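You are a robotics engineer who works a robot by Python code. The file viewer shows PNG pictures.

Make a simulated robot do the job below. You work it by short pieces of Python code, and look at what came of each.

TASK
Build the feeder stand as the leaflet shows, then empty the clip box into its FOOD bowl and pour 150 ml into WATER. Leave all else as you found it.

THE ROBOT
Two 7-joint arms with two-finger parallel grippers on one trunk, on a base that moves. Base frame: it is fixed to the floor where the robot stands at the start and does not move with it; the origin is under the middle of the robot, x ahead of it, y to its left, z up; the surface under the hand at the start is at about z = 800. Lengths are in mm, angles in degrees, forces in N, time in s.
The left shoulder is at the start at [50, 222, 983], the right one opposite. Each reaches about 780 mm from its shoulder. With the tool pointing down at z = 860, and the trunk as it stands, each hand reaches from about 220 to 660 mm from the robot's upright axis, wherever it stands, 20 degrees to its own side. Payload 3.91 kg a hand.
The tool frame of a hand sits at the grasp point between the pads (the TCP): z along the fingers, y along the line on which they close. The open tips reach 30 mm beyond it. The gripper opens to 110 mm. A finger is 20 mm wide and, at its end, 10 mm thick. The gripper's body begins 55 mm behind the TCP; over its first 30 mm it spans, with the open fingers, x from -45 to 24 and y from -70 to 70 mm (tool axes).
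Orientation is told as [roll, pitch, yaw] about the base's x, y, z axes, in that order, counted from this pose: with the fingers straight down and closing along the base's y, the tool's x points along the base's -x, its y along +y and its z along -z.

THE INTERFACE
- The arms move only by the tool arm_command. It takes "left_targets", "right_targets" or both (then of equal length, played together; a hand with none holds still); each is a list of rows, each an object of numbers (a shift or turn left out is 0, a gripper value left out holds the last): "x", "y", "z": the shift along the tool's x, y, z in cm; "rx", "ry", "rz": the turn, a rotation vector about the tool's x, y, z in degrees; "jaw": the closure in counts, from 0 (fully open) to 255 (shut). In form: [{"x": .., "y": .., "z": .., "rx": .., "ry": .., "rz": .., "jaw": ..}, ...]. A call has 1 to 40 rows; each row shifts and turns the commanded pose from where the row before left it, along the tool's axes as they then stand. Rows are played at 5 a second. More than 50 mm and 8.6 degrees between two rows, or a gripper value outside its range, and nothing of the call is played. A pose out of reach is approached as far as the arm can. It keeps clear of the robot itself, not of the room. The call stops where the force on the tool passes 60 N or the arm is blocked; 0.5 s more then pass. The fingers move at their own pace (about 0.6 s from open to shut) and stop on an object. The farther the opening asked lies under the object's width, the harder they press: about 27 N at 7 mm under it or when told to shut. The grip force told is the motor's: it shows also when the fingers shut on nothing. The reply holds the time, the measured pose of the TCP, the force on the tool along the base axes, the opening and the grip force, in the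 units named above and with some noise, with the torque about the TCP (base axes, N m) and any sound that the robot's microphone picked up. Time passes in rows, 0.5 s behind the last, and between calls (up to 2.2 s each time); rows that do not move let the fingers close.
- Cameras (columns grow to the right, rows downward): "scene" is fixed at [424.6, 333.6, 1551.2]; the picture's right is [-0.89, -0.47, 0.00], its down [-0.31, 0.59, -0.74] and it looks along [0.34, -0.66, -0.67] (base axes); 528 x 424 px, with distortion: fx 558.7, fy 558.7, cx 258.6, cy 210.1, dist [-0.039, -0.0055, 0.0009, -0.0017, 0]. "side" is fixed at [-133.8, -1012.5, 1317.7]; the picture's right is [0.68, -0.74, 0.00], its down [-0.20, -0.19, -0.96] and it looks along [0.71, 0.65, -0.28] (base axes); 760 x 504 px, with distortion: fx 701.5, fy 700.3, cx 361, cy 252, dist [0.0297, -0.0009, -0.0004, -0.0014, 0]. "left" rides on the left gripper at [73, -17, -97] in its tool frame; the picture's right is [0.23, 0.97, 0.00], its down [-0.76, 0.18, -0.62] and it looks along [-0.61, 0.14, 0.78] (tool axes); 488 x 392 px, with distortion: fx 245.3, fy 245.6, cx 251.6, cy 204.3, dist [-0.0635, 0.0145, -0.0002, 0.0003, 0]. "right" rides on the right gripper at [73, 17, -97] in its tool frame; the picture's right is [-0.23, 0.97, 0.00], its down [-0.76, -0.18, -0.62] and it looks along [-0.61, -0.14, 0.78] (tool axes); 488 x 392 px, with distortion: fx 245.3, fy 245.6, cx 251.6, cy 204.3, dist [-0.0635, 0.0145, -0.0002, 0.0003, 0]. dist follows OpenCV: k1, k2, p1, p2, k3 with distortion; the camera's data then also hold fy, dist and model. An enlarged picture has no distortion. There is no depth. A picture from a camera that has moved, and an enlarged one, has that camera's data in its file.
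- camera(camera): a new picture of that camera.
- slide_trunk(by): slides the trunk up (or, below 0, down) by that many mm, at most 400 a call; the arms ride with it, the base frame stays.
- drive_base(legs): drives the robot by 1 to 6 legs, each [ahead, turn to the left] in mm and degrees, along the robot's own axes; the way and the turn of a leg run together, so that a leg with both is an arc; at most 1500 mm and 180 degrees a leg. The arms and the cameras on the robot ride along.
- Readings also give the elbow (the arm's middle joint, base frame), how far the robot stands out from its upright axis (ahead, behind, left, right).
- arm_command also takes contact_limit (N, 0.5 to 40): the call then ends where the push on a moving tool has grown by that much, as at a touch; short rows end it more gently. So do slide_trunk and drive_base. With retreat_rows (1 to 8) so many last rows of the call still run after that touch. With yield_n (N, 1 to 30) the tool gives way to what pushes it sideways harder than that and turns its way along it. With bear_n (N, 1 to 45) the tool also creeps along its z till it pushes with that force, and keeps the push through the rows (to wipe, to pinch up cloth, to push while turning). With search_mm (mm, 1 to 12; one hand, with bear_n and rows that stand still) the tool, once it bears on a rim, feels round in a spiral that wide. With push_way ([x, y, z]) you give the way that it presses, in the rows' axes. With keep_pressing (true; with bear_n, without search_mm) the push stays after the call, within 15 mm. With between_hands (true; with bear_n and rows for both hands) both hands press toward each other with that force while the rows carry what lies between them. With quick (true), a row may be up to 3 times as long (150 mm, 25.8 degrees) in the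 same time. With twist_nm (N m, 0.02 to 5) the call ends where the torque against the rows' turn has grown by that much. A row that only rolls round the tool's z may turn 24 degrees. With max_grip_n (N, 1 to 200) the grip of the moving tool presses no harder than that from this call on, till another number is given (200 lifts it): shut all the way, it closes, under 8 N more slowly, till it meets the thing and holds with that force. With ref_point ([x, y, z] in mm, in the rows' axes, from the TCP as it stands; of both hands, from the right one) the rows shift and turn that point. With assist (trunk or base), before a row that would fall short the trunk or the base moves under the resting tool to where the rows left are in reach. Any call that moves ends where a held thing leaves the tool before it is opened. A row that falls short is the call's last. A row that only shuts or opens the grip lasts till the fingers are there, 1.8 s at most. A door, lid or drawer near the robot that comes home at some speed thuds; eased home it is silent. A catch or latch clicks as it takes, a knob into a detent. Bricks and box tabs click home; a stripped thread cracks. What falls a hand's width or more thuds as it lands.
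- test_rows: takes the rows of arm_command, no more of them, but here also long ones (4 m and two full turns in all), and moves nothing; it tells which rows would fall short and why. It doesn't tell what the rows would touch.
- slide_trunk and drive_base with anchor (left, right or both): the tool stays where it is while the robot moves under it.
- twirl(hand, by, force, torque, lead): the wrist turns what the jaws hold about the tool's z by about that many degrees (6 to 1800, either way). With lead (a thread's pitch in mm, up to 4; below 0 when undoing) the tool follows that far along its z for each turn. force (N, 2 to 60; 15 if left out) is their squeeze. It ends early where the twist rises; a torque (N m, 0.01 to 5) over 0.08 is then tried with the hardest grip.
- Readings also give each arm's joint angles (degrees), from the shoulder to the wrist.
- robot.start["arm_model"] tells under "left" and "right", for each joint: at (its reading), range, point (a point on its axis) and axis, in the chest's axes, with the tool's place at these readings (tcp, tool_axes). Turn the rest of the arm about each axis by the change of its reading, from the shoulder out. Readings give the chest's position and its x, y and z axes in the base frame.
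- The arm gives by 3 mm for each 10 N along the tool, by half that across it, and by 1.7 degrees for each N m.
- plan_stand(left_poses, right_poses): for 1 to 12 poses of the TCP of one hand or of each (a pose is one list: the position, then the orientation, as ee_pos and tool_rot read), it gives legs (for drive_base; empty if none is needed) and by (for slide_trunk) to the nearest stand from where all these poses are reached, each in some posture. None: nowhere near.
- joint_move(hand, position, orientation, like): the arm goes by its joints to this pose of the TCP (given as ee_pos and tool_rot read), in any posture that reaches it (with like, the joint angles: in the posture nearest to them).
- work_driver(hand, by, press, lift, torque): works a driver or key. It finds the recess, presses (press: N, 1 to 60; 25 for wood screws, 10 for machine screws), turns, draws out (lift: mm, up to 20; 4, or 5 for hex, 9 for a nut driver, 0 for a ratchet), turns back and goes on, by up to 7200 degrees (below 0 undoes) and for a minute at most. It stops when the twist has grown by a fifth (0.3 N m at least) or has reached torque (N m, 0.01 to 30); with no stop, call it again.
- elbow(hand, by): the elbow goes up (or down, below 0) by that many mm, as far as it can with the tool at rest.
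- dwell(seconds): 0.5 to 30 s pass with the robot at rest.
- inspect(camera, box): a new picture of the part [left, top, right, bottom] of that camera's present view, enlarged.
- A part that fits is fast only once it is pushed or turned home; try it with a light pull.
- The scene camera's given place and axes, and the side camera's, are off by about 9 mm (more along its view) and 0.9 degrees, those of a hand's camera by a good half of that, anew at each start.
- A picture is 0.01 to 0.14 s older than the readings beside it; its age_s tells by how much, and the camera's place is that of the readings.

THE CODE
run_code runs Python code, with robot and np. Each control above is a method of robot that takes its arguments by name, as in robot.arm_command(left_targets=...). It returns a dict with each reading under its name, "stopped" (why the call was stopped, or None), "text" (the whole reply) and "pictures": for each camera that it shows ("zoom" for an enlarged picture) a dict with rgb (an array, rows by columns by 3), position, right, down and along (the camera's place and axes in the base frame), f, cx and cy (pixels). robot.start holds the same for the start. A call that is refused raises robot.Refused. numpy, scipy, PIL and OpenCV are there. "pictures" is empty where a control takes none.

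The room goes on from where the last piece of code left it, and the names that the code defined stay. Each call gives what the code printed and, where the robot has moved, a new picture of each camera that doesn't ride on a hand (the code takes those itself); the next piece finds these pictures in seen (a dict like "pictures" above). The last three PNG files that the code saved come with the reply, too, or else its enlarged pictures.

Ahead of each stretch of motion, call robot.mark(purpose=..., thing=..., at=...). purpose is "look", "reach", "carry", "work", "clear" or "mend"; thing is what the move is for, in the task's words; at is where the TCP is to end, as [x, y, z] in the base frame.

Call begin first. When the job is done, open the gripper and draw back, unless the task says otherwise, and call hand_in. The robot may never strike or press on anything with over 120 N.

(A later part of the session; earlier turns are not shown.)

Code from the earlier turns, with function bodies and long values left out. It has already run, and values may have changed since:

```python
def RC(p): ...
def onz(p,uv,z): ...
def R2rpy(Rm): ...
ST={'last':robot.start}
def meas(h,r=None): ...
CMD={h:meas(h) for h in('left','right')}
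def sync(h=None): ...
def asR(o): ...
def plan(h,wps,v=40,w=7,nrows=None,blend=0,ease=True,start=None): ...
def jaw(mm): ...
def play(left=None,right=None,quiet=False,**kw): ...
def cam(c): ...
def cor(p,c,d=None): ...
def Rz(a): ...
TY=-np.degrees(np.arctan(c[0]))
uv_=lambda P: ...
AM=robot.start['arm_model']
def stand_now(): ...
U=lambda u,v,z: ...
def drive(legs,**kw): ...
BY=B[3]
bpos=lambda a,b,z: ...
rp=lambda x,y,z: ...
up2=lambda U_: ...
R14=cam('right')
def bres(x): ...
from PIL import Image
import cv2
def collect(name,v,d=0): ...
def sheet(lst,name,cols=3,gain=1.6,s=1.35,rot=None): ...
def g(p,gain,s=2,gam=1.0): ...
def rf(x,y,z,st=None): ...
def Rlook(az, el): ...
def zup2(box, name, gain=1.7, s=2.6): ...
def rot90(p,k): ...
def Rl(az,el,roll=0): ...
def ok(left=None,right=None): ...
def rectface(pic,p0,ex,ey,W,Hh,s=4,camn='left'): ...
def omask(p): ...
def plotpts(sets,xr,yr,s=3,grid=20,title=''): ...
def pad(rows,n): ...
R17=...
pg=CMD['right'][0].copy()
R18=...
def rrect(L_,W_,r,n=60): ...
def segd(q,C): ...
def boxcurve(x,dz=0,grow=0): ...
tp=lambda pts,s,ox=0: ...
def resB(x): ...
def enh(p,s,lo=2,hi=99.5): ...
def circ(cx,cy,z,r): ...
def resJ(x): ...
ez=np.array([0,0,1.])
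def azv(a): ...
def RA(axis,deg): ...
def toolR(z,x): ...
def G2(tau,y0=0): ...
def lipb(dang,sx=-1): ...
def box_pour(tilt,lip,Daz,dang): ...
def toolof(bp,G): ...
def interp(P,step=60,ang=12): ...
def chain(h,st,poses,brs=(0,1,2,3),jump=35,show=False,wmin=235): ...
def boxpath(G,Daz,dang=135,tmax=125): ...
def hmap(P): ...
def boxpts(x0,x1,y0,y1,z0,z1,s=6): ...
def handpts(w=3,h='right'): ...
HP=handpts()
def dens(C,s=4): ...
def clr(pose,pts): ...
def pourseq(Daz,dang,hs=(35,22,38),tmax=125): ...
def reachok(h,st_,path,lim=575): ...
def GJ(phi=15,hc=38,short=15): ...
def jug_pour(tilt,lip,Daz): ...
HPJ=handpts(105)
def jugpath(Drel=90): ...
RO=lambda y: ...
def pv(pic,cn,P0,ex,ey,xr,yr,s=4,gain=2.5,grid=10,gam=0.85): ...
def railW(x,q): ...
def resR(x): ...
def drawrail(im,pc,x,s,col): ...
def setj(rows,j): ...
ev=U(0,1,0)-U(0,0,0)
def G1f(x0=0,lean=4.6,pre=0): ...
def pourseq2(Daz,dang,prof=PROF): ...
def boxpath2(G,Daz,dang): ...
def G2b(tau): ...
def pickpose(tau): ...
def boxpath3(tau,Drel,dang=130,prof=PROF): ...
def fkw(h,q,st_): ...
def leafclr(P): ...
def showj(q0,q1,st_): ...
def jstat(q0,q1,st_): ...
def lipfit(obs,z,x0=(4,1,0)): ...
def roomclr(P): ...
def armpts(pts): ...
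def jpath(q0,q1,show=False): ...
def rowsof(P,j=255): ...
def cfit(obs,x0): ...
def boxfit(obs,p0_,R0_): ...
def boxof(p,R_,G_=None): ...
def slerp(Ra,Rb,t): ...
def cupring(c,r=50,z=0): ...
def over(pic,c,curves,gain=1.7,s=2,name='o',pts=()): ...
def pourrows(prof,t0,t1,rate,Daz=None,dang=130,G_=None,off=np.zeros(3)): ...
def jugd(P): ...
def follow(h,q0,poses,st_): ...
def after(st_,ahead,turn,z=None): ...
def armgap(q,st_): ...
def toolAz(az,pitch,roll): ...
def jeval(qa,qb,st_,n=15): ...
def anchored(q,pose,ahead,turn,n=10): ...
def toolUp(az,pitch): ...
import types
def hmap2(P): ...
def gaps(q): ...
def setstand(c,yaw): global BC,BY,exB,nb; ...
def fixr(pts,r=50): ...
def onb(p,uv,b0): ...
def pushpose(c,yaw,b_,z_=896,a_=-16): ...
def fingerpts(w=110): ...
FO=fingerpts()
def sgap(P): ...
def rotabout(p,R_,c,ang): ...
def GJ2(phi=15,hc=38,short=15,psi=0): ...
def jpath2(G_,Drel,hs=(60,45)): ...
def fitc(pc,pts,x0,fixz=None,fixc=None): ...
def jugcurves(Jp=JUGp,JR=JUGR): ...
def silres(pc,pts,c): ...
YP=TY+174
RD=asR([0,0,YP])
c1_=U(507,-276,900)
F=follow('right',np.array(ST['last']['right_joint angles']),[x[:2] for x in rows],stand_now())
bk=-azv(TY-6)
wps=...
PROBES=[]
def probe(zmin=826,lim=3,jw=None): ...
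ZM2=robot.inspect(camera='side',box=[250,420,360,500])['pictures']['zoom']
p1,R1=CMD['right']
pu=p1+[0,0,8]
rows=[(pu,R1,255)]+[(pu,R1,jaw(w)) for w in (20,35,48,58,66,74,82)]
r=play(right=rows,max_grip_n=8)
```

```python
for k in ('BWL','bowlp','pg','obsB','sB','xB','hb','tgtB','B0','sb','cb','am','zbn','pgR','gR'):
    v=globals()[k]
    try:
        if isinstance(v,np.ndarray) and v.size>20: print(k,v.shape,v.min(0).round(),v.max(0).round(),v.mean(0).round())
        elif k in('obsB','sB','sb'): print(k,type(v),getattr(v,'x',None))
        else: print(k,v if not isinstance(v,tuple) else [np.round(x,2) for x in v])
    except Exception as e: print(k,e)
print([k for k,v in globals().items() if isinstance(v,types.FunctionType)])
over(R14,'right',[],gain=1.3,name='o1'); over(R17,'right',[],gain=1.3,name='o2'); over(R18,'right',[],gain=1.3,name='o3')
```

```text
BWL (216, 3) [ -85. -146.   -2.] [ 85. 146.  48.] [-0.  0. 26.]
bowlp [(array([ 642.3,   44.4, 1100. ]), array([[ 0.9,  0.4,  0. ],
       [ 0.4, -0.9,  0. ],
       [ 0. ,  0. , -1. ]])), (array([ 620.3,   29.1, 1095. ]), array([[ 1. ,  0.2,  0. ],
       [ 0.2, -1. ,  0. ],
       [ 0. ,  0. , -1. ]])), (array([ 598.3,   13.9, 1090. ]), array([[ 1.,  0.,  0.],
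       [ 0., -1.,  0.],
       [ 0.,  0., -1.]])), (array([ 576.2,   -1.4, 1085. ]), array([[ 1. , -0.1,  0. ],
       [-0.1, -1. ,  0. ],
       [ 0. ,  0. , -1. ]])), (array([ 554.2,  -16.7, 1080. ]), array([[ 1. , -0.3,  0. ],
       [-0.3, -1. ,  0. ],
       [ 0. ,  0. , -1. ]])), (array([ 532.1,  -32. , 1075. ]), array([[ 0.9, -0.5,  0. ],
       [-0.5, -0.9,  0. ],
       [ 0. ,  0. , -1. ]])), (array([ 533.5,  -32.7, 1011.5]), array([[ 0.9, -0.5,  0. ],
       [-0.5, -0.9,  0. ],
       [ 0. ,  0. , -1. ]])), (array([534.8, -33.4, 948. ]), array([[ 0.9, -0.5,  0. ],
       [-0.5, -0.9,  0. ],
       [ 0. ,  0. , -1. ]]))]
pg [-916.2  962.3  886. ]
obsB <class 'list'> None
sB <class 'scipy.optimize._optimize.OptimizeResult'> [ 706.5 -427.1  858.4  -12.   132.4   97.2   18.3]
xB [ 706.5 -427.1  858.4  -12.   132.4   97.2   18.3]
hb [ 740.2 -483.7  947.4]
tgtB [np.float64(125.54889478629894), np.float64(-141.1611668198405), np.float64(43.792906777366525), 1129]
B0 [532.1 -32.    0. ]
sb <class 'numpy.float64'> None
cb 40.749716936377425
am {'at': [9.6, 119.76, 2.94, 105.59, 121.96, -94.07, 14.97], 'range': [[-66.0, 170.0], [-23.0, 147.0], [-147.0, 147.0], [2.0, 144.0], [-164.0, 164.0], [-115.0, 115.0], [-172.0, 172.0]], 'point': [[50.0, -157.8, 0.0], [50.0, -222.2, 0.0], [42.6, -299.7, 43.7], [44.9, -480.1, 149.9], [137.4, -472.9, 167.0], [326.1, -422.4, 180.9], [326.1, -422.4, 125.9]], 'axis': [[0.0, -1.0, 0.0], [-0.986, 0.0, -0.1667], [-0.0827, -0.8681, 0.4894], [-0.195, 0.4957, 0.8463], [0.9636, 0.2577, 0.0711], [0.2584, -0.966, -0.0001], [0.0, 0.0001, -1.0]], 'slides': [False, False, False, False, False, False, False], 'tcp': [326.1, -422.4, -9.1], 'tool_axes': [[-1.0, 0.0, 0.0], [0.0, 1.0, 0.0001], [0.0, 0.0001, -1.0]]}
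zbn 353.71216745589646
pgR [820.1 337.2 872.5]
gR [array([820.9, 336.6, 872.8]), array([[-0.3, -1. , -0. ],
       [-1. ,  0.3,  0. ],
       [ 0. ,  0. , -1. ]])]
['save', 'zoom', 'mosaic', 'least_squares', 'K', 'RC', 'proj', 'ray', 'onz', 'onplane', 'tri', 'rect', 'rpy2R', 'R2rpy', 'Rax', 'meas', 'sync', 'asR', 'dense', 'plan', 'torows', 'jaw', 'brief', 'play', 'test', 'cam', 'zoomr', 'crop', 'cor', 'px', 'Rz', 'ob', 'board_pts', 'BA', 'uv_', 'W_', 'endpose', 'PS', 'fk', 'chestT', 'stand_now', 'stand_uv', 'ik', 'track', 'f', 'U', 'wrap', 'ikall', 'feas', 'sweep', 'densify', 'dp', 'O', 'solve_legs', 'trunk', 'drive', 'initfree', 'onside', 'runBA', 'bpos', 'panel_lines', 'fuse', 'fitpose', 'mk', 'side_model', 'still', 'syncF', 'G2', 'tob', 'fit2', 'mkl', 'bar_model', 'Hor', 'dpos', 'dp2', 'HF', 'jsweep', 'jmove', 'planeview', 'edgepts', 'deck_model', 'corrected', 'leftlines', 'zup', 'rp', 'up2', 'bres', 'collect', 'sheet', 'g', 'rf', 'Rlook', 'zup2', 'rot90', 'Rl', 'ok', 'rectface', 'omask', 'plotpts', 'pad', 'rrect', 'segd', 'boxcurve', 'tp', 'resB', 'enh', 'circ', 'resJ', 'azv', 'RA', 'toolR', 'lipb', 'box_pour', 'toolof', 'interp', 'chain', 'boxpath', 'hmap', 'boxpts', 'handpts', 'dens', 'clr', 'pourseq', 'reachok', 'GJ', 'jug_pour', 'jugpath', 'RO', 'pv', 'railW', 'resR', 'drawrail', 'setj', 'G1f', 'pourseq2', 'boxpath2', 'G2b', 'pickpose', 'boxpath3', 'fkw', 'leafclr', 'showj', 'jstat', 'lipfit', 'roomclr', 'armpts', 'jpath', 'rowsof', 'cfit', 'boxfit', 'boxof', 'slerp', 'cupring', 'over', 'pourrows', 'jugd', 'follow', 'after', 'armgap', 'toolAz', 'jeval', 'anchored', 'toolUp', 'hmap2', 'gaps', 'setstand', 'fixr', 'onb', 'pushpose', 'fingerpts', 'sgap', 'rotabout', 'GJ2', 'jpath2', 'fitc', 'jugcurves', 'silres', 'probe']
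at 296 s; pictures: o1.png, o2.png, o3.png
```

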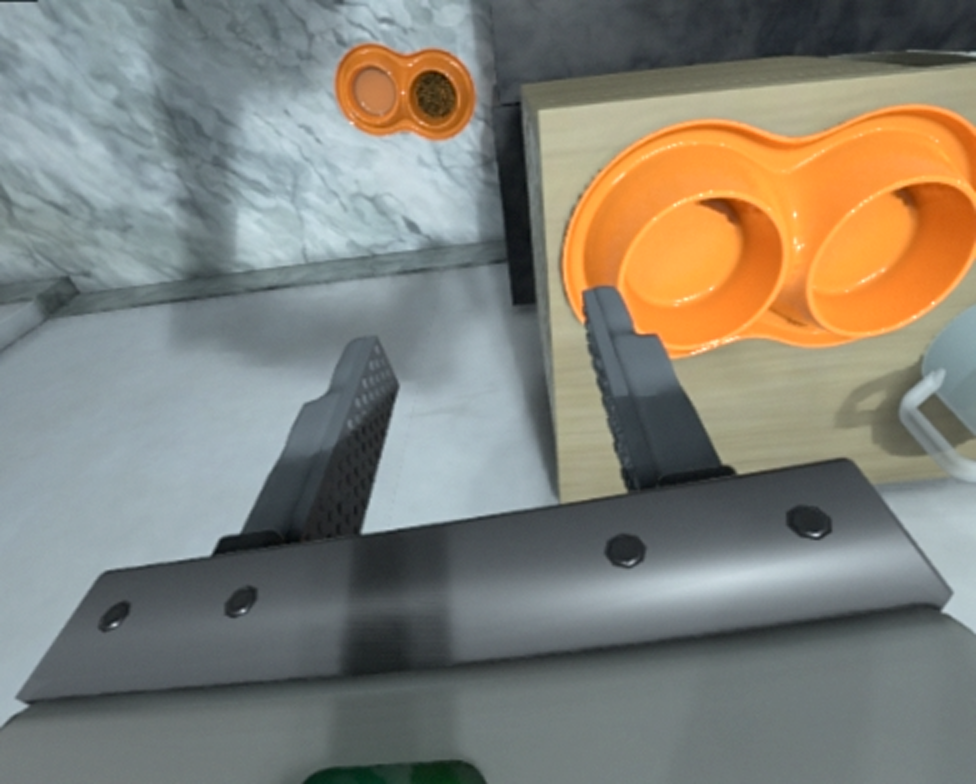

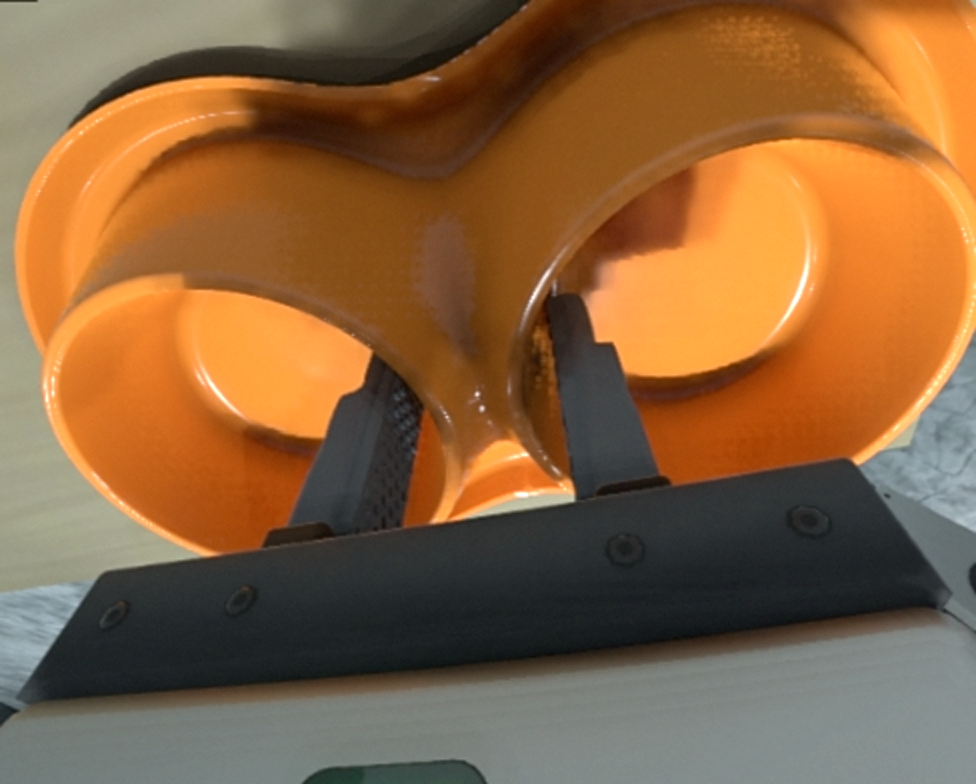

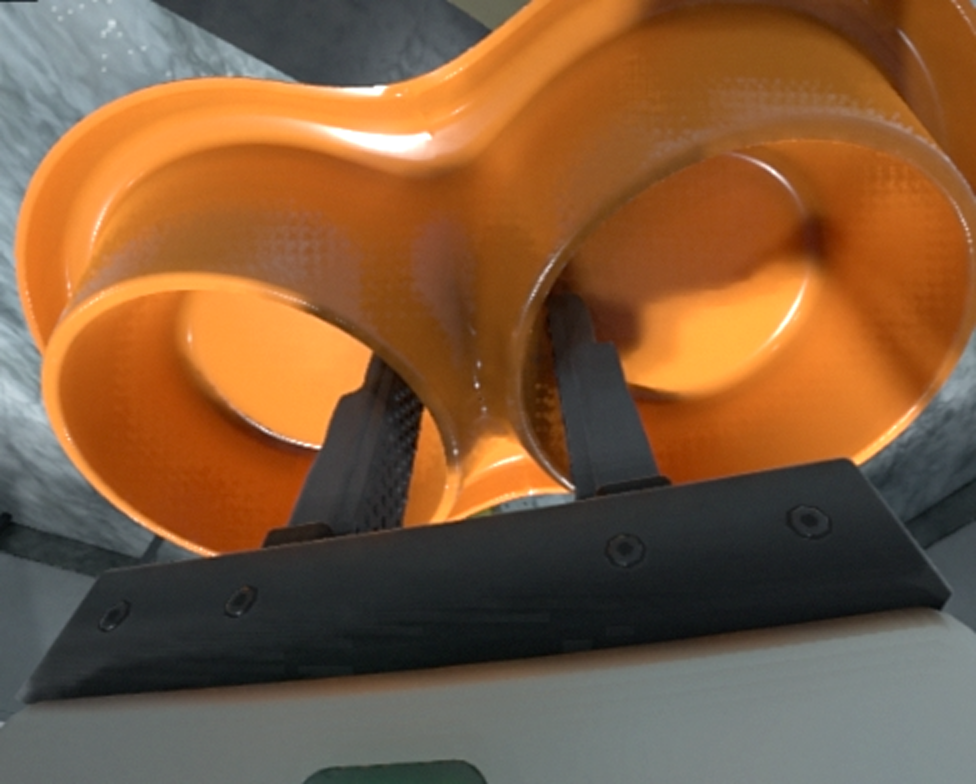

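```python
s0=cor(robot.start['pictures']['right'],'right')
print('rack',[uv_(x).round() for x in onz(s0,tp([(186,104),(257,352),(240,365)],3),802)])
print('dowel end',[uv_(x).round() for x in onz(s0,tp([(207,474)],3),825)])
print('dish',[uv_(x).round() for x in onz(s0,tp([(90,510),(220,550),(320,640)],3),815)])
print('mat',[uv_(x).round() for x in onz(s0,tp([(500,606),(1080,650)],3),800)])
print('orange pick',pg,uv_(pg).round(), R17['position'],np.round(R17['right'],3),np.round(R17['along'],3))
Mc=np.array([[-0.23,0.97,0],[-0.76,-0.18,-0.62],[-0.61,-0.14,0.78]]); Uq,_,Vq=np.linalg.svd(Mc); Mc=Uq@Vq
Rt=RC(R17).T@Mc; print('tool at pick',np.round(R2rpy(Rt),1),(np.array(R17['position'])-Rt@[73,17,-97]).round(1))
```

```text
rack [array([ 401., -468.,  802.]), array([ 479., -468.,  802.]), array([ 485., -476.,  802.])]
dowel end [array([ 519., -487.,  825.])]
dish [array([ 547., -551.,  815.]), array([ 562., -502.,  815.]), array([ 610., -471.,  815.])]
mat [array([ 593., -390.,  800.]), array([ 593., -106.,  800.])]
orange pick [-916.2  962.3  886. ] [-1182.   607.   886.] [-876.5 1025.4  982.7] [ 0.8 -0.5  0. ] [-0.3 -0.5 -0.8]
tool at pick [  -0.     0.1 -109.9] [-917.4  962.8  885.6]
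at 296 s; pictures: none, as the robot has not moved
```

```python
sync('right'); p1,R1=CMD['right']; C1=uv_(p1)[:2].copy(); print(C1)
az2=-85; RD2=asR([0,0,TY+az2+180]); c2_=U(C1[0]+122*np.cos(np.radians(az2)),C1[1]+122*np.sin(np.radians(az2)),892)
wps=[(p1+[0,0,12],R1,jaw(30)),(np.r_[p1[:2],893],R1,255),(c2_+[0,0,6],RD2,255),(c2_,RD2,255)]
rows=[(p1,R1,jaw(40))]+plan('right',wps,v=20,w=8,blend=0.4)
F=follow('right',np.array(ST['last']['right_joint angles']),[x[:2] for x in rows],stand_now())
print([ (uv_(pts[3]).round()) for q,pts in F[::4]],F[-1][0].round(),uv_(F[-1][1][3]).round())
if ok(right=rows+[(c2_-[0,0,64],RD2,255)]):
    robot.mark(purpose='look',thing='unseen double bowl of the kit',at=[float(x) for x in c2_-[0,0,57]])
    r=play(right=rows)
    if not r['stopped']: r=probe()
```

```text
[ 507.4 -275.7]
[array([ 498., -550., 1120.]), array([ 495., -570., 1131.]), array([ 482., -615., 1129.]), array([ 462., -658., 1127.])] [  93.   99. -102.  117.   85.  -82.  -14.] [ 452. -675. 1126.]
every row is in reach
t 303.3 stopped: None base [-164.7, -422.1, 43.1] chest z 1126.0
  right [359.2, -544.6, 892.0] [0.0, -0.2, 75.5] F [-0.2, 0.1, -0.3] T [0.04, -0.01, -0.02] w 0.5 0.0 
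     q [87.8, 98.8, -96.9, 116.9, 86.3, -81.6, -14.1] elb [205.7, -784.5, 1123.8]
   right joints allow a turn about the tool's z of : [180.0, -150.0]
   stops so far : 2, the hardest at 70 N
  resync right err 9.1 0.1
tip [ 516.4 -396.4  804.9] stop True F [-0.3, -0.8, 0.4] T [-0.01, 0.0, 0.01] w 0.5 []
at 307 s; pictures: scene, side
```

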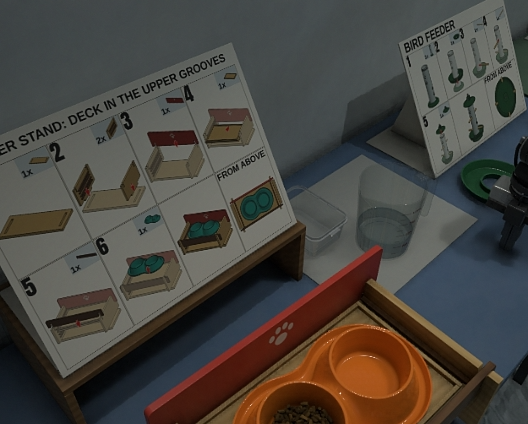

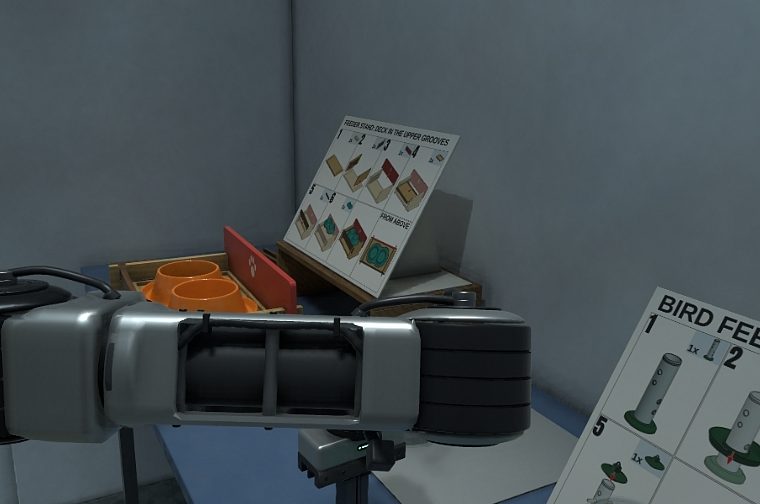

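```python
def centre():
    sync('right'); p,R_=CMD['right']; pu=p+[0,0,8]
    r=play(right=[(pu,R_,None),(pu,R_,jaw(50)),(pu,R_,jaw(80))],quiet=True,max_grip_n=8)
    p,R_=meas('right'); print('t',r['clock'],'centre',uv_(p).round(1),'yaw',round(R2rpy(R_)[2]-TY,1),'w',r['right_grip_width'],'F',r['right_force'],r.get('right_mean force'),'T',r['right_wrist_torque']); return p
P2c=centre()
```

```text
t 312.2 centre [ 516.6 -396.9  843.4] yaw 94.8 w 64.3 F [-2.9, 1.3, 1.4] [-3.71, 0.81, 1.16] T [-0.08, 0.01, 0.0]
at 312 s; pictures: scene, side
```

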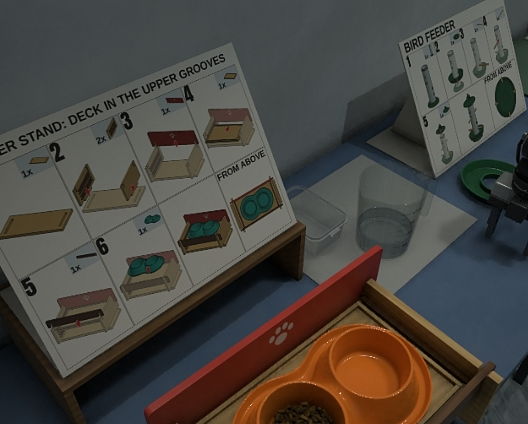

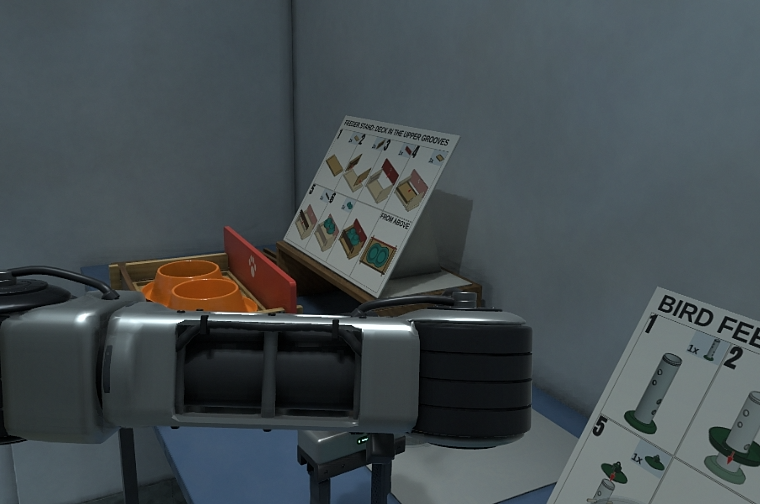

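```python
def hop(pt,Rn=None,zl=893,zin=843,w=36):
    sync('right'); p,R_=CMD['right']; Rn=R_ if Rn is None else Rn
    rows=[(p,R_,jaw(w))]+plan('right',[(np.r_[p[:2],zl],R_,jaw(w)),(np.r_[pt[:2],zl+4],Rn,jaw(w)),(np.r_[pt[:2],zl-6],Rn,jaw(w))],v=20,w=8,blend=0.4)
    r=play(right=rows,quiet=True,max_grip_n=200)
    if r['stopped']: print(r['stopped']); return r
    sync('right'); r=play(right=plan('right',[(np.r_[pt[:2],zin],Rn,jaw(w))],v=5,ease=False),contact_limit=3,quiet=True); print('in',uv_(meas('right')[0]).round(1),r['stopped']); return r
pt=U(507.4,-275.3,843)
r=hop(pt)
if not r['stopped']:
    sync('right'); p,R_=CMD['right']
    r=play(right=[(p,R_,jaw(80))],quiet=True,max_grip_n=8)
    P1c,R_=meas('right'); print('t',r['clock'],'centre',uv_(P1c).round(1),'yaw',round(R2rpy(R_)[2]-TY,1),'w',r['right_grip_width'],'F',r['right_force'],r.get('right_mean force'),'T',r['right_wrist_torque'])
```

```text
in [ 507.  -274.3  842.8] None
t 325.2 centre [ 506.9 -274.3  842.9] yaw 94.9 w 64.3 F [0.0, 0.1, -0.3] [-0.36, 0.06, 0.36] T [0.03, -0.02, 0.02]
at 325 s; pictures: scene, side
```

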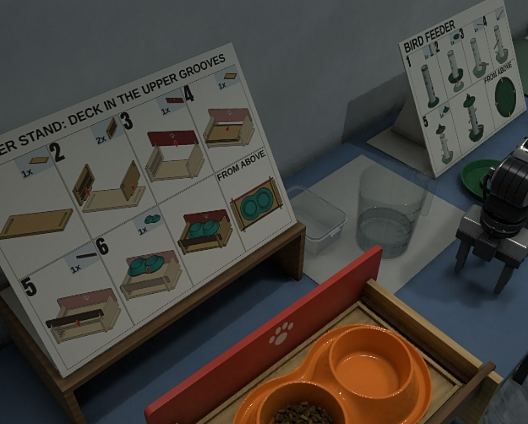

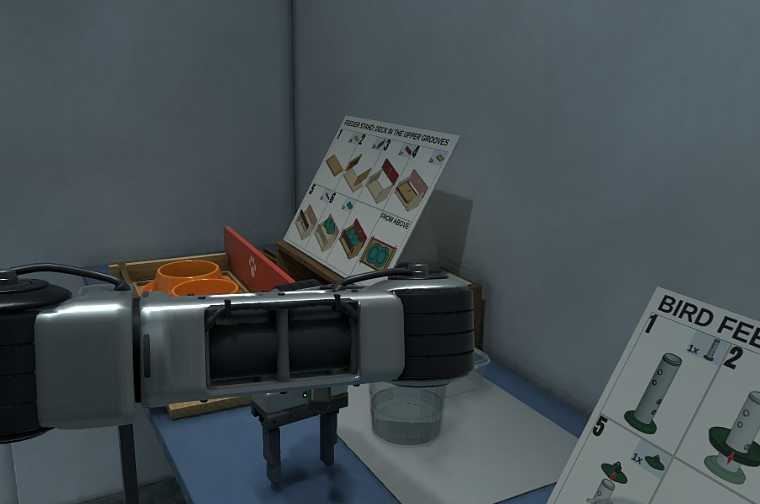

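```python
ims=[]
for box in ([232,180,284,228],[180,212,232,260],[118,245,170,293],[132,205,172,237]):
    acc=np.mean([robot.inspect(camera='scene',box=box)['pictures']['zoom']['rgb'].astype(float) for _ in range(4)],0)
    a=np.clip((acc/255)**0.8*2.1,0,1); ims.append(cv2.resize((a*255).astype('uint8'),(760,700),interpolation=cv2.INTER_CUBIC))
Image.fromarray(np.vstack([np.hstack(ims[:2]),np.hstack(ims[2:])])).save('/tmp/o1.png')
```

```text
at 328 s; pictures: o1.png
```

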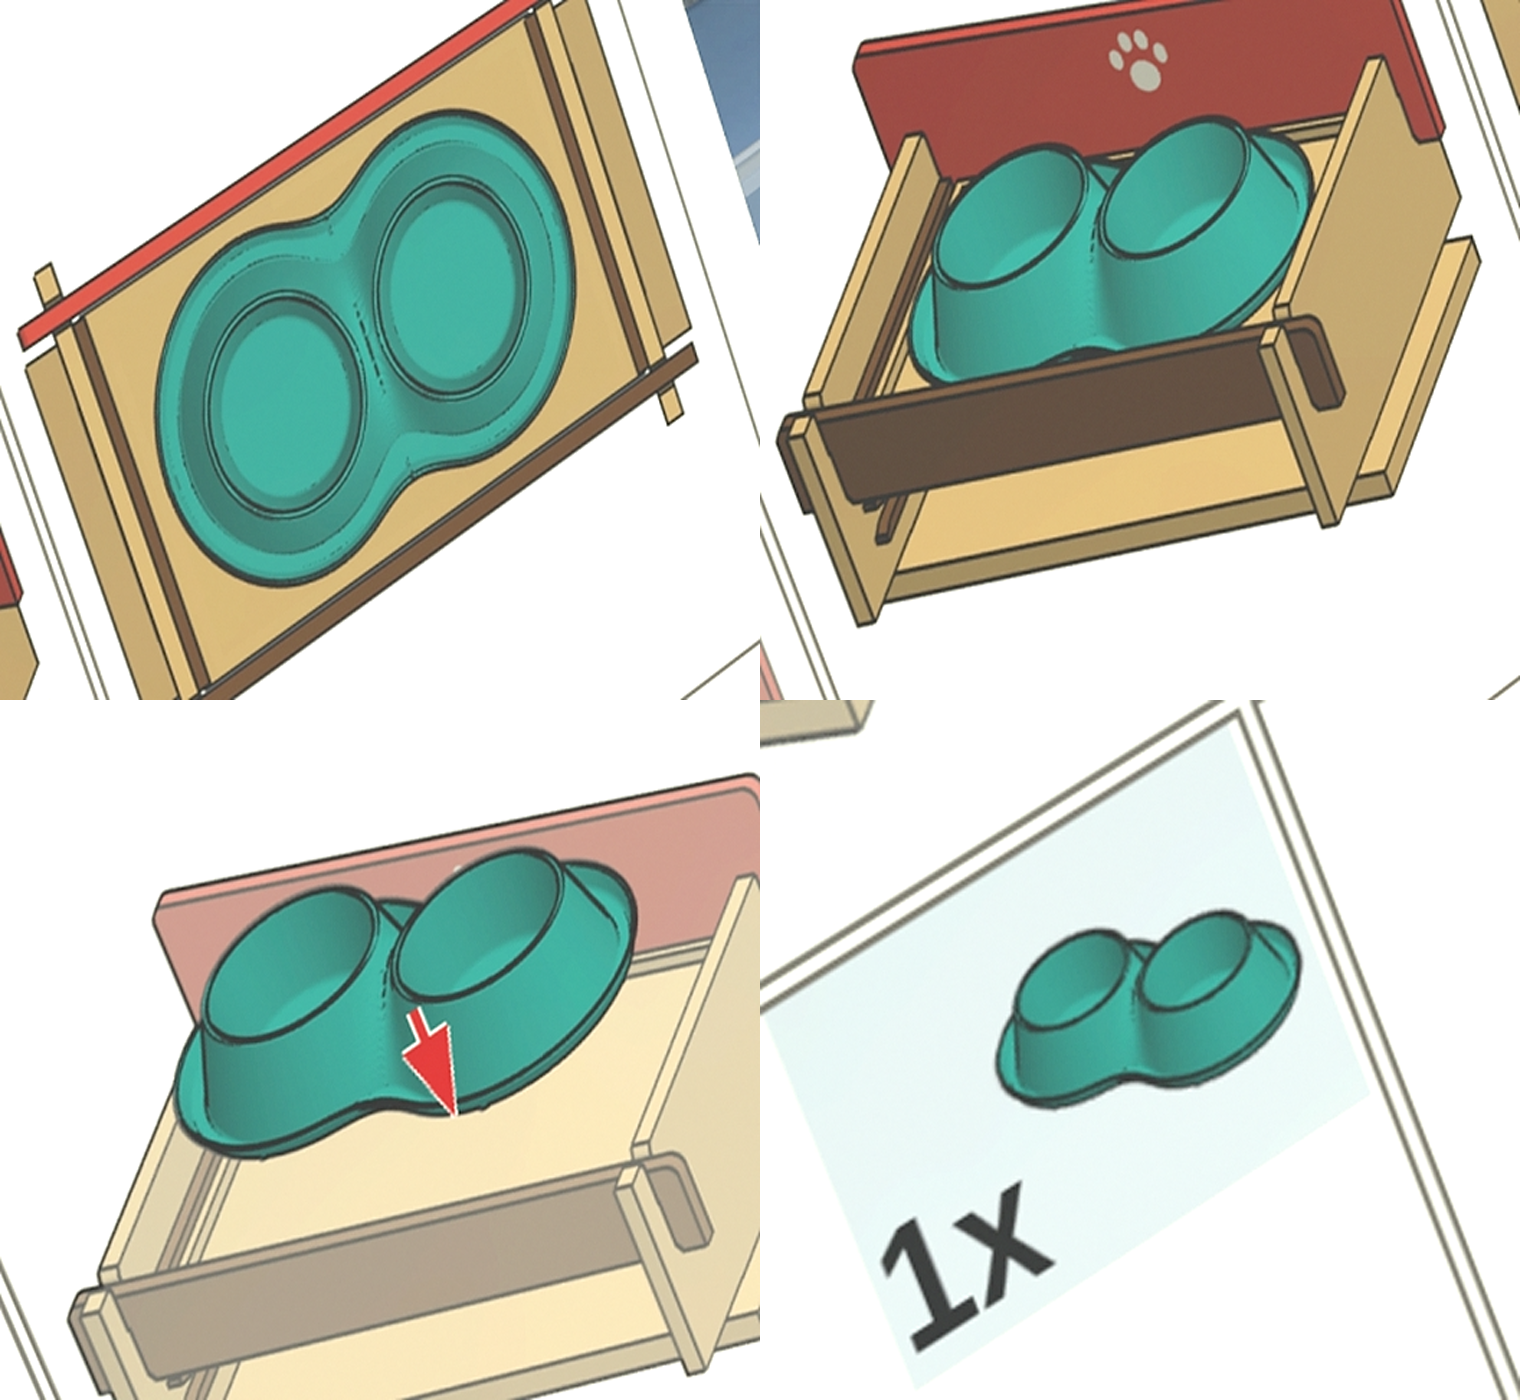

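```python
RBc=(P1c+P2c)/2; RBaz=np.degrees(np.arctan2(*(P1c-P2c)[[1,0]])); print(uv_(RBc).round(1),RBaz-TY)
RG=asR([0,0,RBaz+90]); sync('right'); p,R_=CMD['right']
rows=[(p,R_,jaw(40))]+plan('right',[(np.r_[p[:2],893],R_,jaw(40)),(np.r_[RBc[:2],898],RG,jaw(64)),(np.r_[RBc[:2],886],RG,jaw(64))],v=20,w=8.3,blend=0.3)
if ok(right=rows):
    robot.mark(purpose='reach',thing='double bowl of the kit',at=[float(RBc[0]),float(RBc[1]),848.])
    r=play(right=rows,max_grip_n=200)
    sync('right'); r=play(right=plan('right',[(np.r_[RBc[:2],876],RG,jaw(64)),(np.r_[RBc[:2],848],RG,jaw(64))],v=5,w=1,ease=False),contact_limit=3)
    p,R_=meas('right'); print('err',((p-np.r_[RBc[:2],848])@RG).round(1),round(R2rpy(R_)[2]-R2rpy(RG)[2],1))
    if not r['stopped']:
        p,R_=CMD['right']; r=play(right=[(p,R_,255)],max_grip_n=22)
        PG=meas('right'); print(uv_(PG[0]).round(1))
RJ=cam('right'); over(RJ,'right',[],gain=1.3,name='o3');
```

```text
[ 511.8 -335.6  843.1] 94.56074225067375
every row is in reach
t 334.7 stopped: None base [-164.7, -422.1, 43.1] chest z 1128.3
  right [372.4, -485.5, 884.2] [-0.4, 0.0, 165.3] F [0.6, -0.5, 1.1] T [-0.04, -0.01, -0.01] w 64.4 0.0 
     q [80.1, 87.0, -89.9, 112.0, 85.8, -80.9, -97.0] elb [251.8, -741.3, 1121.7]
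   right joints allow a turn about the tool's z of : [260.0, -70.0]
   stops so far : 2, the hardest at 70 N
t 336.7 stopped: None base [-164.7, -422.1, 43.1] chest z 1128.3
  right [374.3, -486.2, 848.2] [0.4, 0.0, 165.3] F [-0.9, 0.4, 0.2] T [-0.03, 0.03, -0.01] w 64.4 0.1 
     q [76.0, 85.1, -92.4, 109.8, 83.1, -75.5, -96.6] elb [254.4, -736.0, 1117.9]
   right joints allow a turn about the tool's z of : [260.0, -70.0]
   stops so far : 2, the hardest at 70 N
err [ 1.6  0.5 -0.2] -0.1
t 338.0 stopped: None base [-164.7, -422.1, 43.1] chest z 1128.3
  right [374.2, -486.3, 848.2] [0.4, 0.0, 165.2] F [-0.9, 0.0, 0.2] T [0.03, 0.02, -0.03] w 38.1 21.2 
     q [76.0, 85.0, -92.3, 109.7, 83.1, -75.6, -96.5] elb [254.4, -736.0, 1117.9]
   left_mean force : [0.12, -0.09, 0.06]
   right_mean force : [-0.05, 0.14, 0.22]
   right joints allow a turn about the tool's z of : [260.0, -70.0]
   stops so far : 2, the hardest at 70 N
[ 513.4 -336.1  848.2]
at 338 s; pictures: scene, side, o3.png
```

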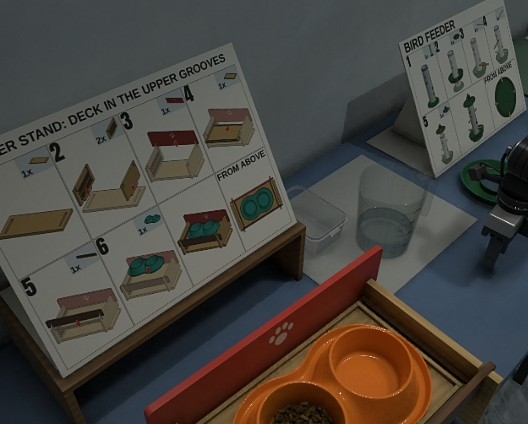

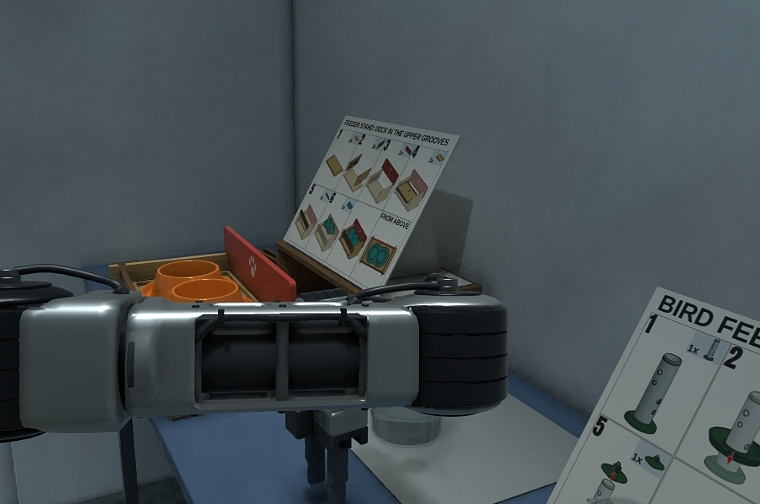

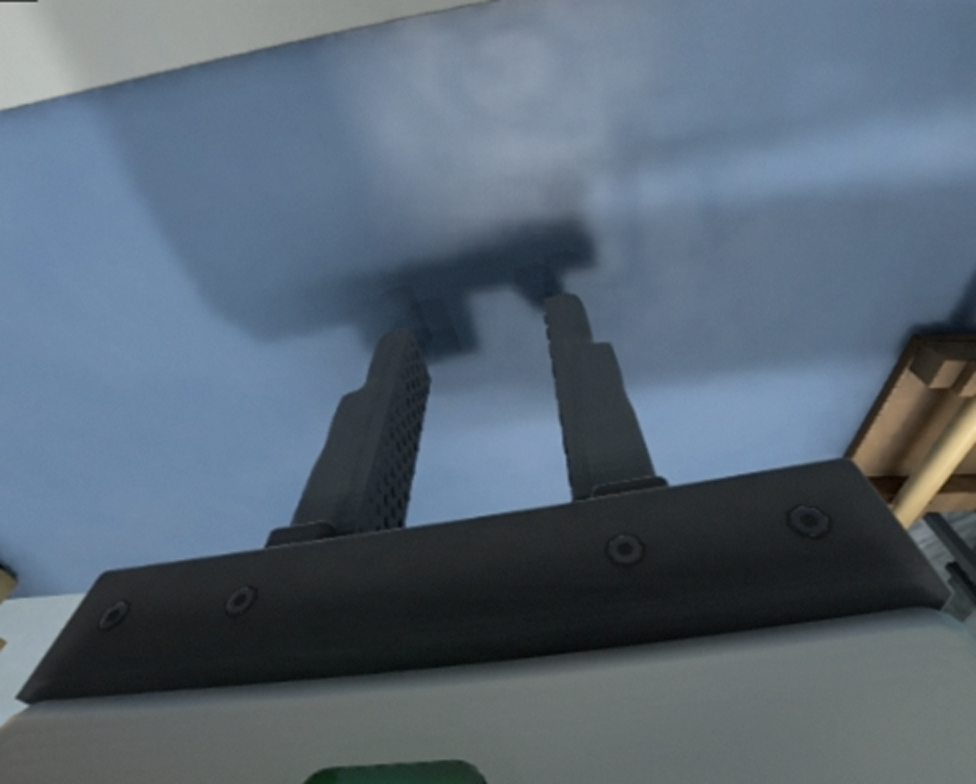

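```python
t_=np.linspace(0,2*np.pi,49)[:-1]
BOWL=np.vstack([np.stack([sx*61+r_*np.cos(t_),r_*np.sin(t_),z+0*t_],1) for sx in (-1,1) for r_,z in [(53,0),(61,-18),(70,-38),(86,-34),(80,-43),(72,-50),(40,-50)]])
LIPB=np.array([112.,0,0])
def bowl_pour(tilt,lip,Daz): R_=RA(np.cross(ez,azv(Daz)),tilt)@RA(ez,Daz); return lip-R_@LIPB,R_
def GBW(s,dz=8): return (np.array([0,0,dz]),toolR(-ez,np.array([0,s,0.])))   # s=+1: camera to the left of the pour direction
OC=bpos(0,-6,946.3); cupLr=bpos(0,55,947); cupRr=bpos(0,-67,947)
PB=[(20,60,135),(45,30,85),(65,20,62),(80,17,52),(100,16,36),(115,14,32),(130,12,36)]
def pourB(Daz): D=azv(Daz); return [bowl_pour(t,cupLr-b*D+[0,0,h],Daz) for t,b,h in PB]
HPL=HP*[1,-1,1]
st=stand_now()
for Dt in (120,135,150,165):
    S=pourB(TY+Dt); print(Dt,'bowl',[int(clr(b,BOWL)) for b in S],'hand',[[int(clr(toolof(b,GBW(s)),HPL)) for b in S] for s in (1,-1)])
res=[]
for l1,l2 in [([390,0],None),([200,15],[200,-40]),([230,20],[210,-50]),([260,25],[200,-55]),([300,30],[220,-70]),([250,10],[130,-25])]:
    s2=after(st,*l1); s2=after(s2,*l2) if l2 else s2
    scR,_=chain('right',s2,[(OC+[0,0,h],asR([0,0,BY+180])) for h in (130,60,0)],brs=(0,))
    line=f"{l1} {l2} {uv_(np.array([s2[0],s2[1],0]))[:2].round()} {round(s2[2]-TY)} right {scR:.0f} left"
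    for Dt in (135,150,165):
        for s in (1,-1):
            G_=GBW(s); pick=[toolof((OC+[0,0,h],RA(ez,BY+90)),G_) for h in (60,0,90)]
            sc,qs=chain('left',s2,interp(pick+[toolof(b,G_) for b in pourB(TY+Dt)],80,20),brs=(0,1))
            line+=f" {Dt}/{s}:{sc:.0f}"
    print(line)
print(ST['last']['left_joint angles'])
```

```text
120 bowl [49, 18, 13, 7, 9, 16, 32] hand [[103, 133, 131, 104, 66, 22, -32], [103, 133, 126, 104, 66, 20, -31]]
135 bowl [46, 16, 10, 7, 11, 21, 35] hand [[108, 100, 131, 104, 66, 14, -40], [108, 100, 126, 104, 66, 13, -37]]
150 bowl [46, 16, 13, 7, 7, 23, 40] hand [[165, 93, 128, 104, 66, 36, -8], [165, 93, 126, 104, 66, 36, -5]]
165 bowl [49, 28, 13, 8, 4, 19, 37] hand [[167, 93, 128, 104, 70, 36, 5], [169, 93, 126, 104, 70, 39, 5]]
[390, 0] None [ 162. -108.] 62 right 25 left 135/1:-99 135/-1:-99 150/1:-99 150/-1:-99 165/1:-99 165/-1:-99
[200, 15] [200, -40] [ 155. -102.] 37 right 35 left 135/1:18 135/-1:18 150/1:16 150/-1:16 165/1:15 165/-1:15
[230, 20] [210, -50] [160. -65.] 32 right 35 left 135/1:23 135/-1:23 150/1:16 150/-1:16 165/1:8 165/-1:8
[260, 25] [200, -55] [145. -38.] 32 right 34 left 135/1:17 135/-1:17 150/1:16 150/-1:16 165/1:8 165/-1:8
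[300, 30] [220, -70] [157.   9.] 22 right 36 left 135/1:11 135/-1:11 150/1:2 150/-1:2 165/1:-4 165/-1:-4
[250, 10] [130, -25] [ 142. -112.] 47 right 33 left 135/1:-40 135/-1:-40 150/1:-99 150/-1:-99 165/1:-99 165/-1:-99
[130.0, 82.5, -101.1, 117.1, -71.7, 112.5, -66.9]
at 338 s; pictures: none, as the robot has not moved
```

```python
rgL=np.array(AM['left']['range']); qL0=np.array(ST['last']['left_joint angles'])
PB=[(20,60,135),(45,30,85),(65,20,62),(80,17,52),(100,16,40),(115,14,36),(128,12,48)]
def simL(s2,s,Dt,show=False):
    p0,R0,_=fkw('left',qL0,s2); G_=GBW(s); Rb=RA(ez,BY+90)
    keys=[(p0,R0)]+[toolof((OC+[0,0,h],Rb),G_) for h in (70,0,110)]+[(U(330,330,1090),toolof((OC,RA(ez,TY+Dt-20)),G_)[1])]+[toolof(b,G_) for b in pourB(TY+Dt)]
    q=qL0; M=[]; 
    for k0,k1 in zip(keys[:-1],keys[1:]):
        F=follow('left',q,interp([k0,k1],45,9)[1:],s2); q,pts=F[-1]
        M.append(min(np.minimum(f[0]-rgL[:,0],rgL[:,1]-f[0]).min() for f in F))
        if show: Pa=armpts(pts); print('   ',q.round(),uv_(pts[3]).round(),uv_(pts[5]).round(),round(M[-1]),round((Pa[:,2]-hmap2(Pa)).min()))
    return np.round(M)
for l1,l2 in [([200,15],[200,-40]),([200,20],[190,-45]),([200,25],[190,-60]),([160,20],[200,-50])]:
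    s2=after(after(st,*l1),*l2); print(l1,l2,uv_(np.array([s2[0],s2[1],0]))[:2].round(),round(s2[2]-TY))
    for s in (1,-1):
        for Dt in (150,165): print('  ',s,Dt,simL(s2,s,Dt))
```

```text
[200, 15] [200, -40] [ 155. -102.] 37
   1 150 [  6.  29.  22.  14.  16.  28.  37.  29.  26.   1. -11.]
   1 165 [  6.  29.  22.  15.  15.  28.  31.  15. -27. -47. -49.]
   -1 150 [ 8. 32. 30. 23. 15. 27. 37. 29. 26. 27. 31.]
   -1 165 [  8.  32.  30.  24.  13.  26.  11.   4. -40. -69. -70.]
[200, 20] [190, -45] [ 134. -104.] 37
   1 150 [  6.  26.  21.  15.   9.  23.  42.  34.  26.   1. -12.]
   1 165 [  6.  26.  21.  16.   4.  23.  36.  16. -23. -42. -44.]
   -1 150 [ 8. 30. 29. 24.  8. 22. 42. 34. 31. 32. 35.]
   -1 165 [  8.  30.  29.  25.   3.  21.  21.  11. -29. -50. -52.]
[200, 25] [190, -60] [ 131. -110.] 27
   1 150 [  6.  29.  22.  10.  14.  39.  33.  26.  21.  -1. -12.]
   1 165 [  6.  29.  22.  11.  15.  39.  28.  13. -45. -87. -82.]
   -1 150 [ 7. 34. 29. 17. 21. 38. 33. 26. 23. 24. 28.]
   -1 165 [   7.   34.   29.   17.   22.   32.   22.    4.  -55. -111. -132.]
[160, 20] [200, -50] [ 134. -139.] 32
   1 150 [  6.  25.  21.  12.  15.  34.  41.  34.  13.  -8. -18.]
   1 165 [  6.  25.  21.  13.  16.  34.  35.  24. -19. -33. -34.]
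   -1 150 [ 8. 35. 28. 19. 21. 33. 41. 34. 31. 32. 36.]
   -1 165 [  8.  35.  28.  20.  18.  32.  24.  13. -32. -48. -49.]
at 338 s; pictures: none, as the robot has not moved
```

```python
LEGS2=[[160,20],[200,-50]]; sync('right'); p,R_=CMD['right']; st=stand_now()
pc_=rf(315,-405,1075,st); print(uv_(pc_).round())
wps=[(p+[0,0,4]+8*ev,R_,255),(p+[0,0,10]+32*ev,R_,255),(p+[0,0,70]+32*ev,R_,255),(pc_,R_,255)]
rows=plan('right',wps,v=26,w=8,blend=0.3)
GRB=(np.array([0,0,0.]),None)
def realbowl(p,R_):  # pose of the unseen bowl from the right TCP
    Rb=np.stack([-R_[:,1],np.cross(-R_[:,2],-R_[:,1]),-R_[:,2]],1); return p-1.6*R_[:,0]-1.5*R_[:,2],Rb
print([round(jugd(realbowl(p_,R2)[0]+BOWL@realbowl(p_,R2)[1].T)) for p_,R2,j in rows])
if ok(right=rows):
    robot.mark(purpose='carry',thing='double bowl of the kit',at=[float(x) for x in OC])
    r=play(right=rows+[rows[-1]]*3,max_grip_n=200)
RJ=cam('right'); over(RJ,'right',[],gain=1.3,name='o3');
```

```text
[ 486. -363. 1075.]
[46, 43, 41, 40, 42, 46, 50, 61, 78, 97, 112, 118]
every row is in reach
t 341.1 stopped: None base [-164.7, -422.1, 43.1] chest z 1128.3
  right [336.8, -503.3, 1077.1] [0.5, 0.0, 165.2] F [-0.8, -0.1, -1.5] T [0.04, 0.0, -0.01] w 37.8 26.2 
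     q [96.3, 86.7, -67.7, 114.9, 103.3, -116.1, -90.9] elb [247.7, -743.8, 1139.5]
   left_mean force : [-0.06, 0.15, -0.03]
   right_mean force : [-0.16, -0.13, -0.75]
   right joints allow a turn about the tool's z of : [260.0, -80.0]
   stops so far : 2, the hardest at 70 N
at 341 s; pictures: scene, side, o3.png
```

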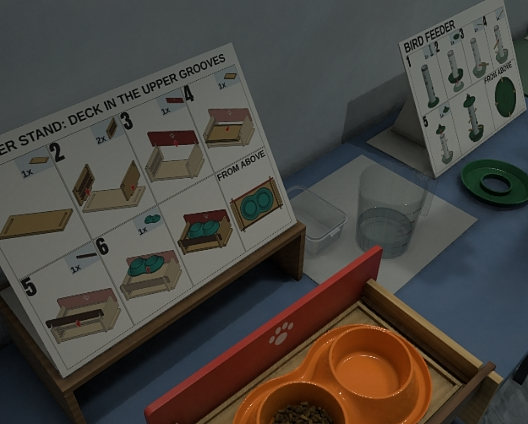

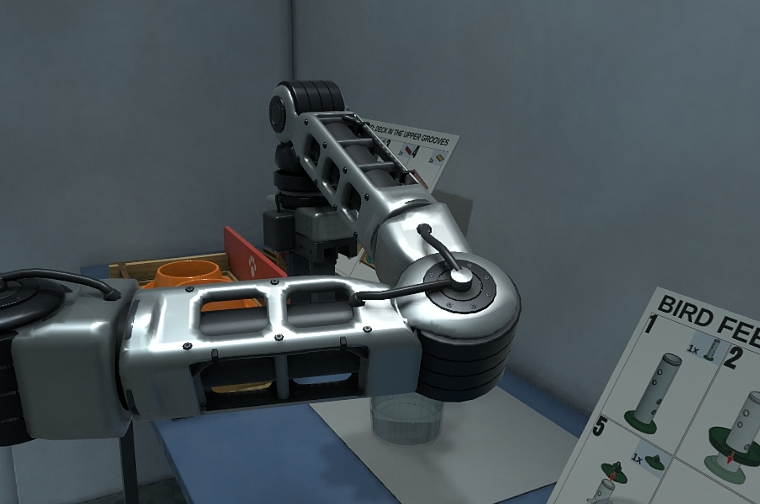

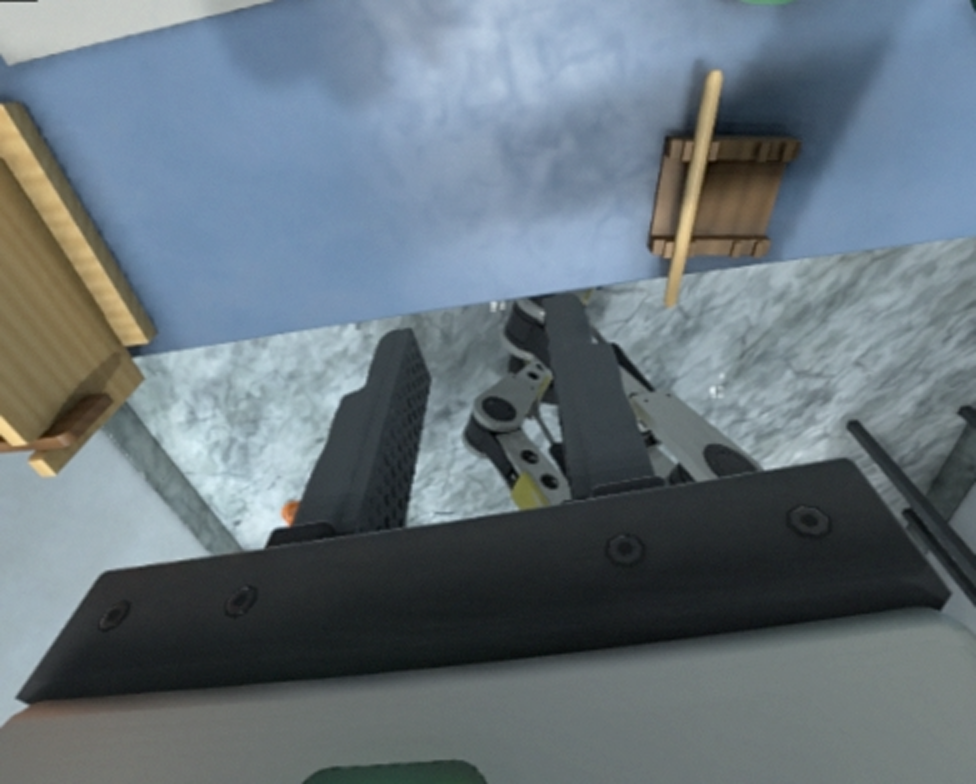

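```python
m3=cor(RJ,'right')
print('rack now',[uv_(x).round() for x in onz(m3,tp([(667,140),(649,250)],2),806)],'dowel end',[uv_(x).round() for x in onz(m3,tp([(715,71),(670,305)],2),820)])
print('dowel end at start',[uv_(x).round() for x in onz(s0,tp([(207,474)],3),820)])
p,R_=meas('right'); qn=np.array(ST['last']['right_joint angles']); st=stand_now(); mins=[]
for s_ in [after(st,LEGS2[0][0]*t,LEGS2[0][1]*t) for t in np.linspace(0,1,5)]+[after(after(st,*LEGS2[0]),LEGS2[1][0]*t,LEGS2[1][1]*t) for t in np.linspace(0.1,1,10)]:
    pp,RR_,pts=fkw('right',qn,s_); b=realbowl(pp,RR_); Pb=b[0]+BOWL@b[1].T; mins.append(roomclr(np.vstack([Pb,armpts(pts),pp+HP@RR_.T])))
print(np.min(mins,0))
if np.min(mins)>15:
    r=drive(LEGS2); st=stand_now(); print(uv_(meas('right')[0]).round(),uv_(meas('left')[0]).round())
```

```text
rack now [array([ 480., -488.,  806.]), array([ 403., -477.,  806.])] dowel end [array([ 518., -512.,  820.]), array([ 360., -491.,  820.])]
dowel end at start [array([ 522., -491.,  820.])]
[226 151  82  37 232]
t 345.0 stopped: None base [84.7, -175.3, 12.2] chest z 1128.3
  left [320.0, 253.3, 1089.5] [-0.4, -0.2, 87.4] F [-0.2, 0.6, 0.4] T [0.03, 0.02, 0.0] w 28.5 0.0 
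     q [129.8, 82.5, -100.8, 117.1, -71.7, 112.6, -66.9] elb [74.2, 351.4, 1161.8]
  right [476.4, -499.6, 1077.5] [0.2, 0.1, 134.3] F [-0.9, 0.1, -1.4] T [-0.02, -0.02, -0.01] w 37.8 26.2 
     q [96.1, 86.9, -67.5, 115.2, 103.2, -115.8, -90.8] elb [274.7, -659.9, 1137.8]
   stops so far : 2, the hardest at 70 N
  stand uv [ 137.7 -137.7] 31.4 stands out [377.0, 293.0, 577.0, 579.0]
[ 614. -315. 1077.] [ 219.  344. 1089.]
at 345 s; pictures: scene, side
```

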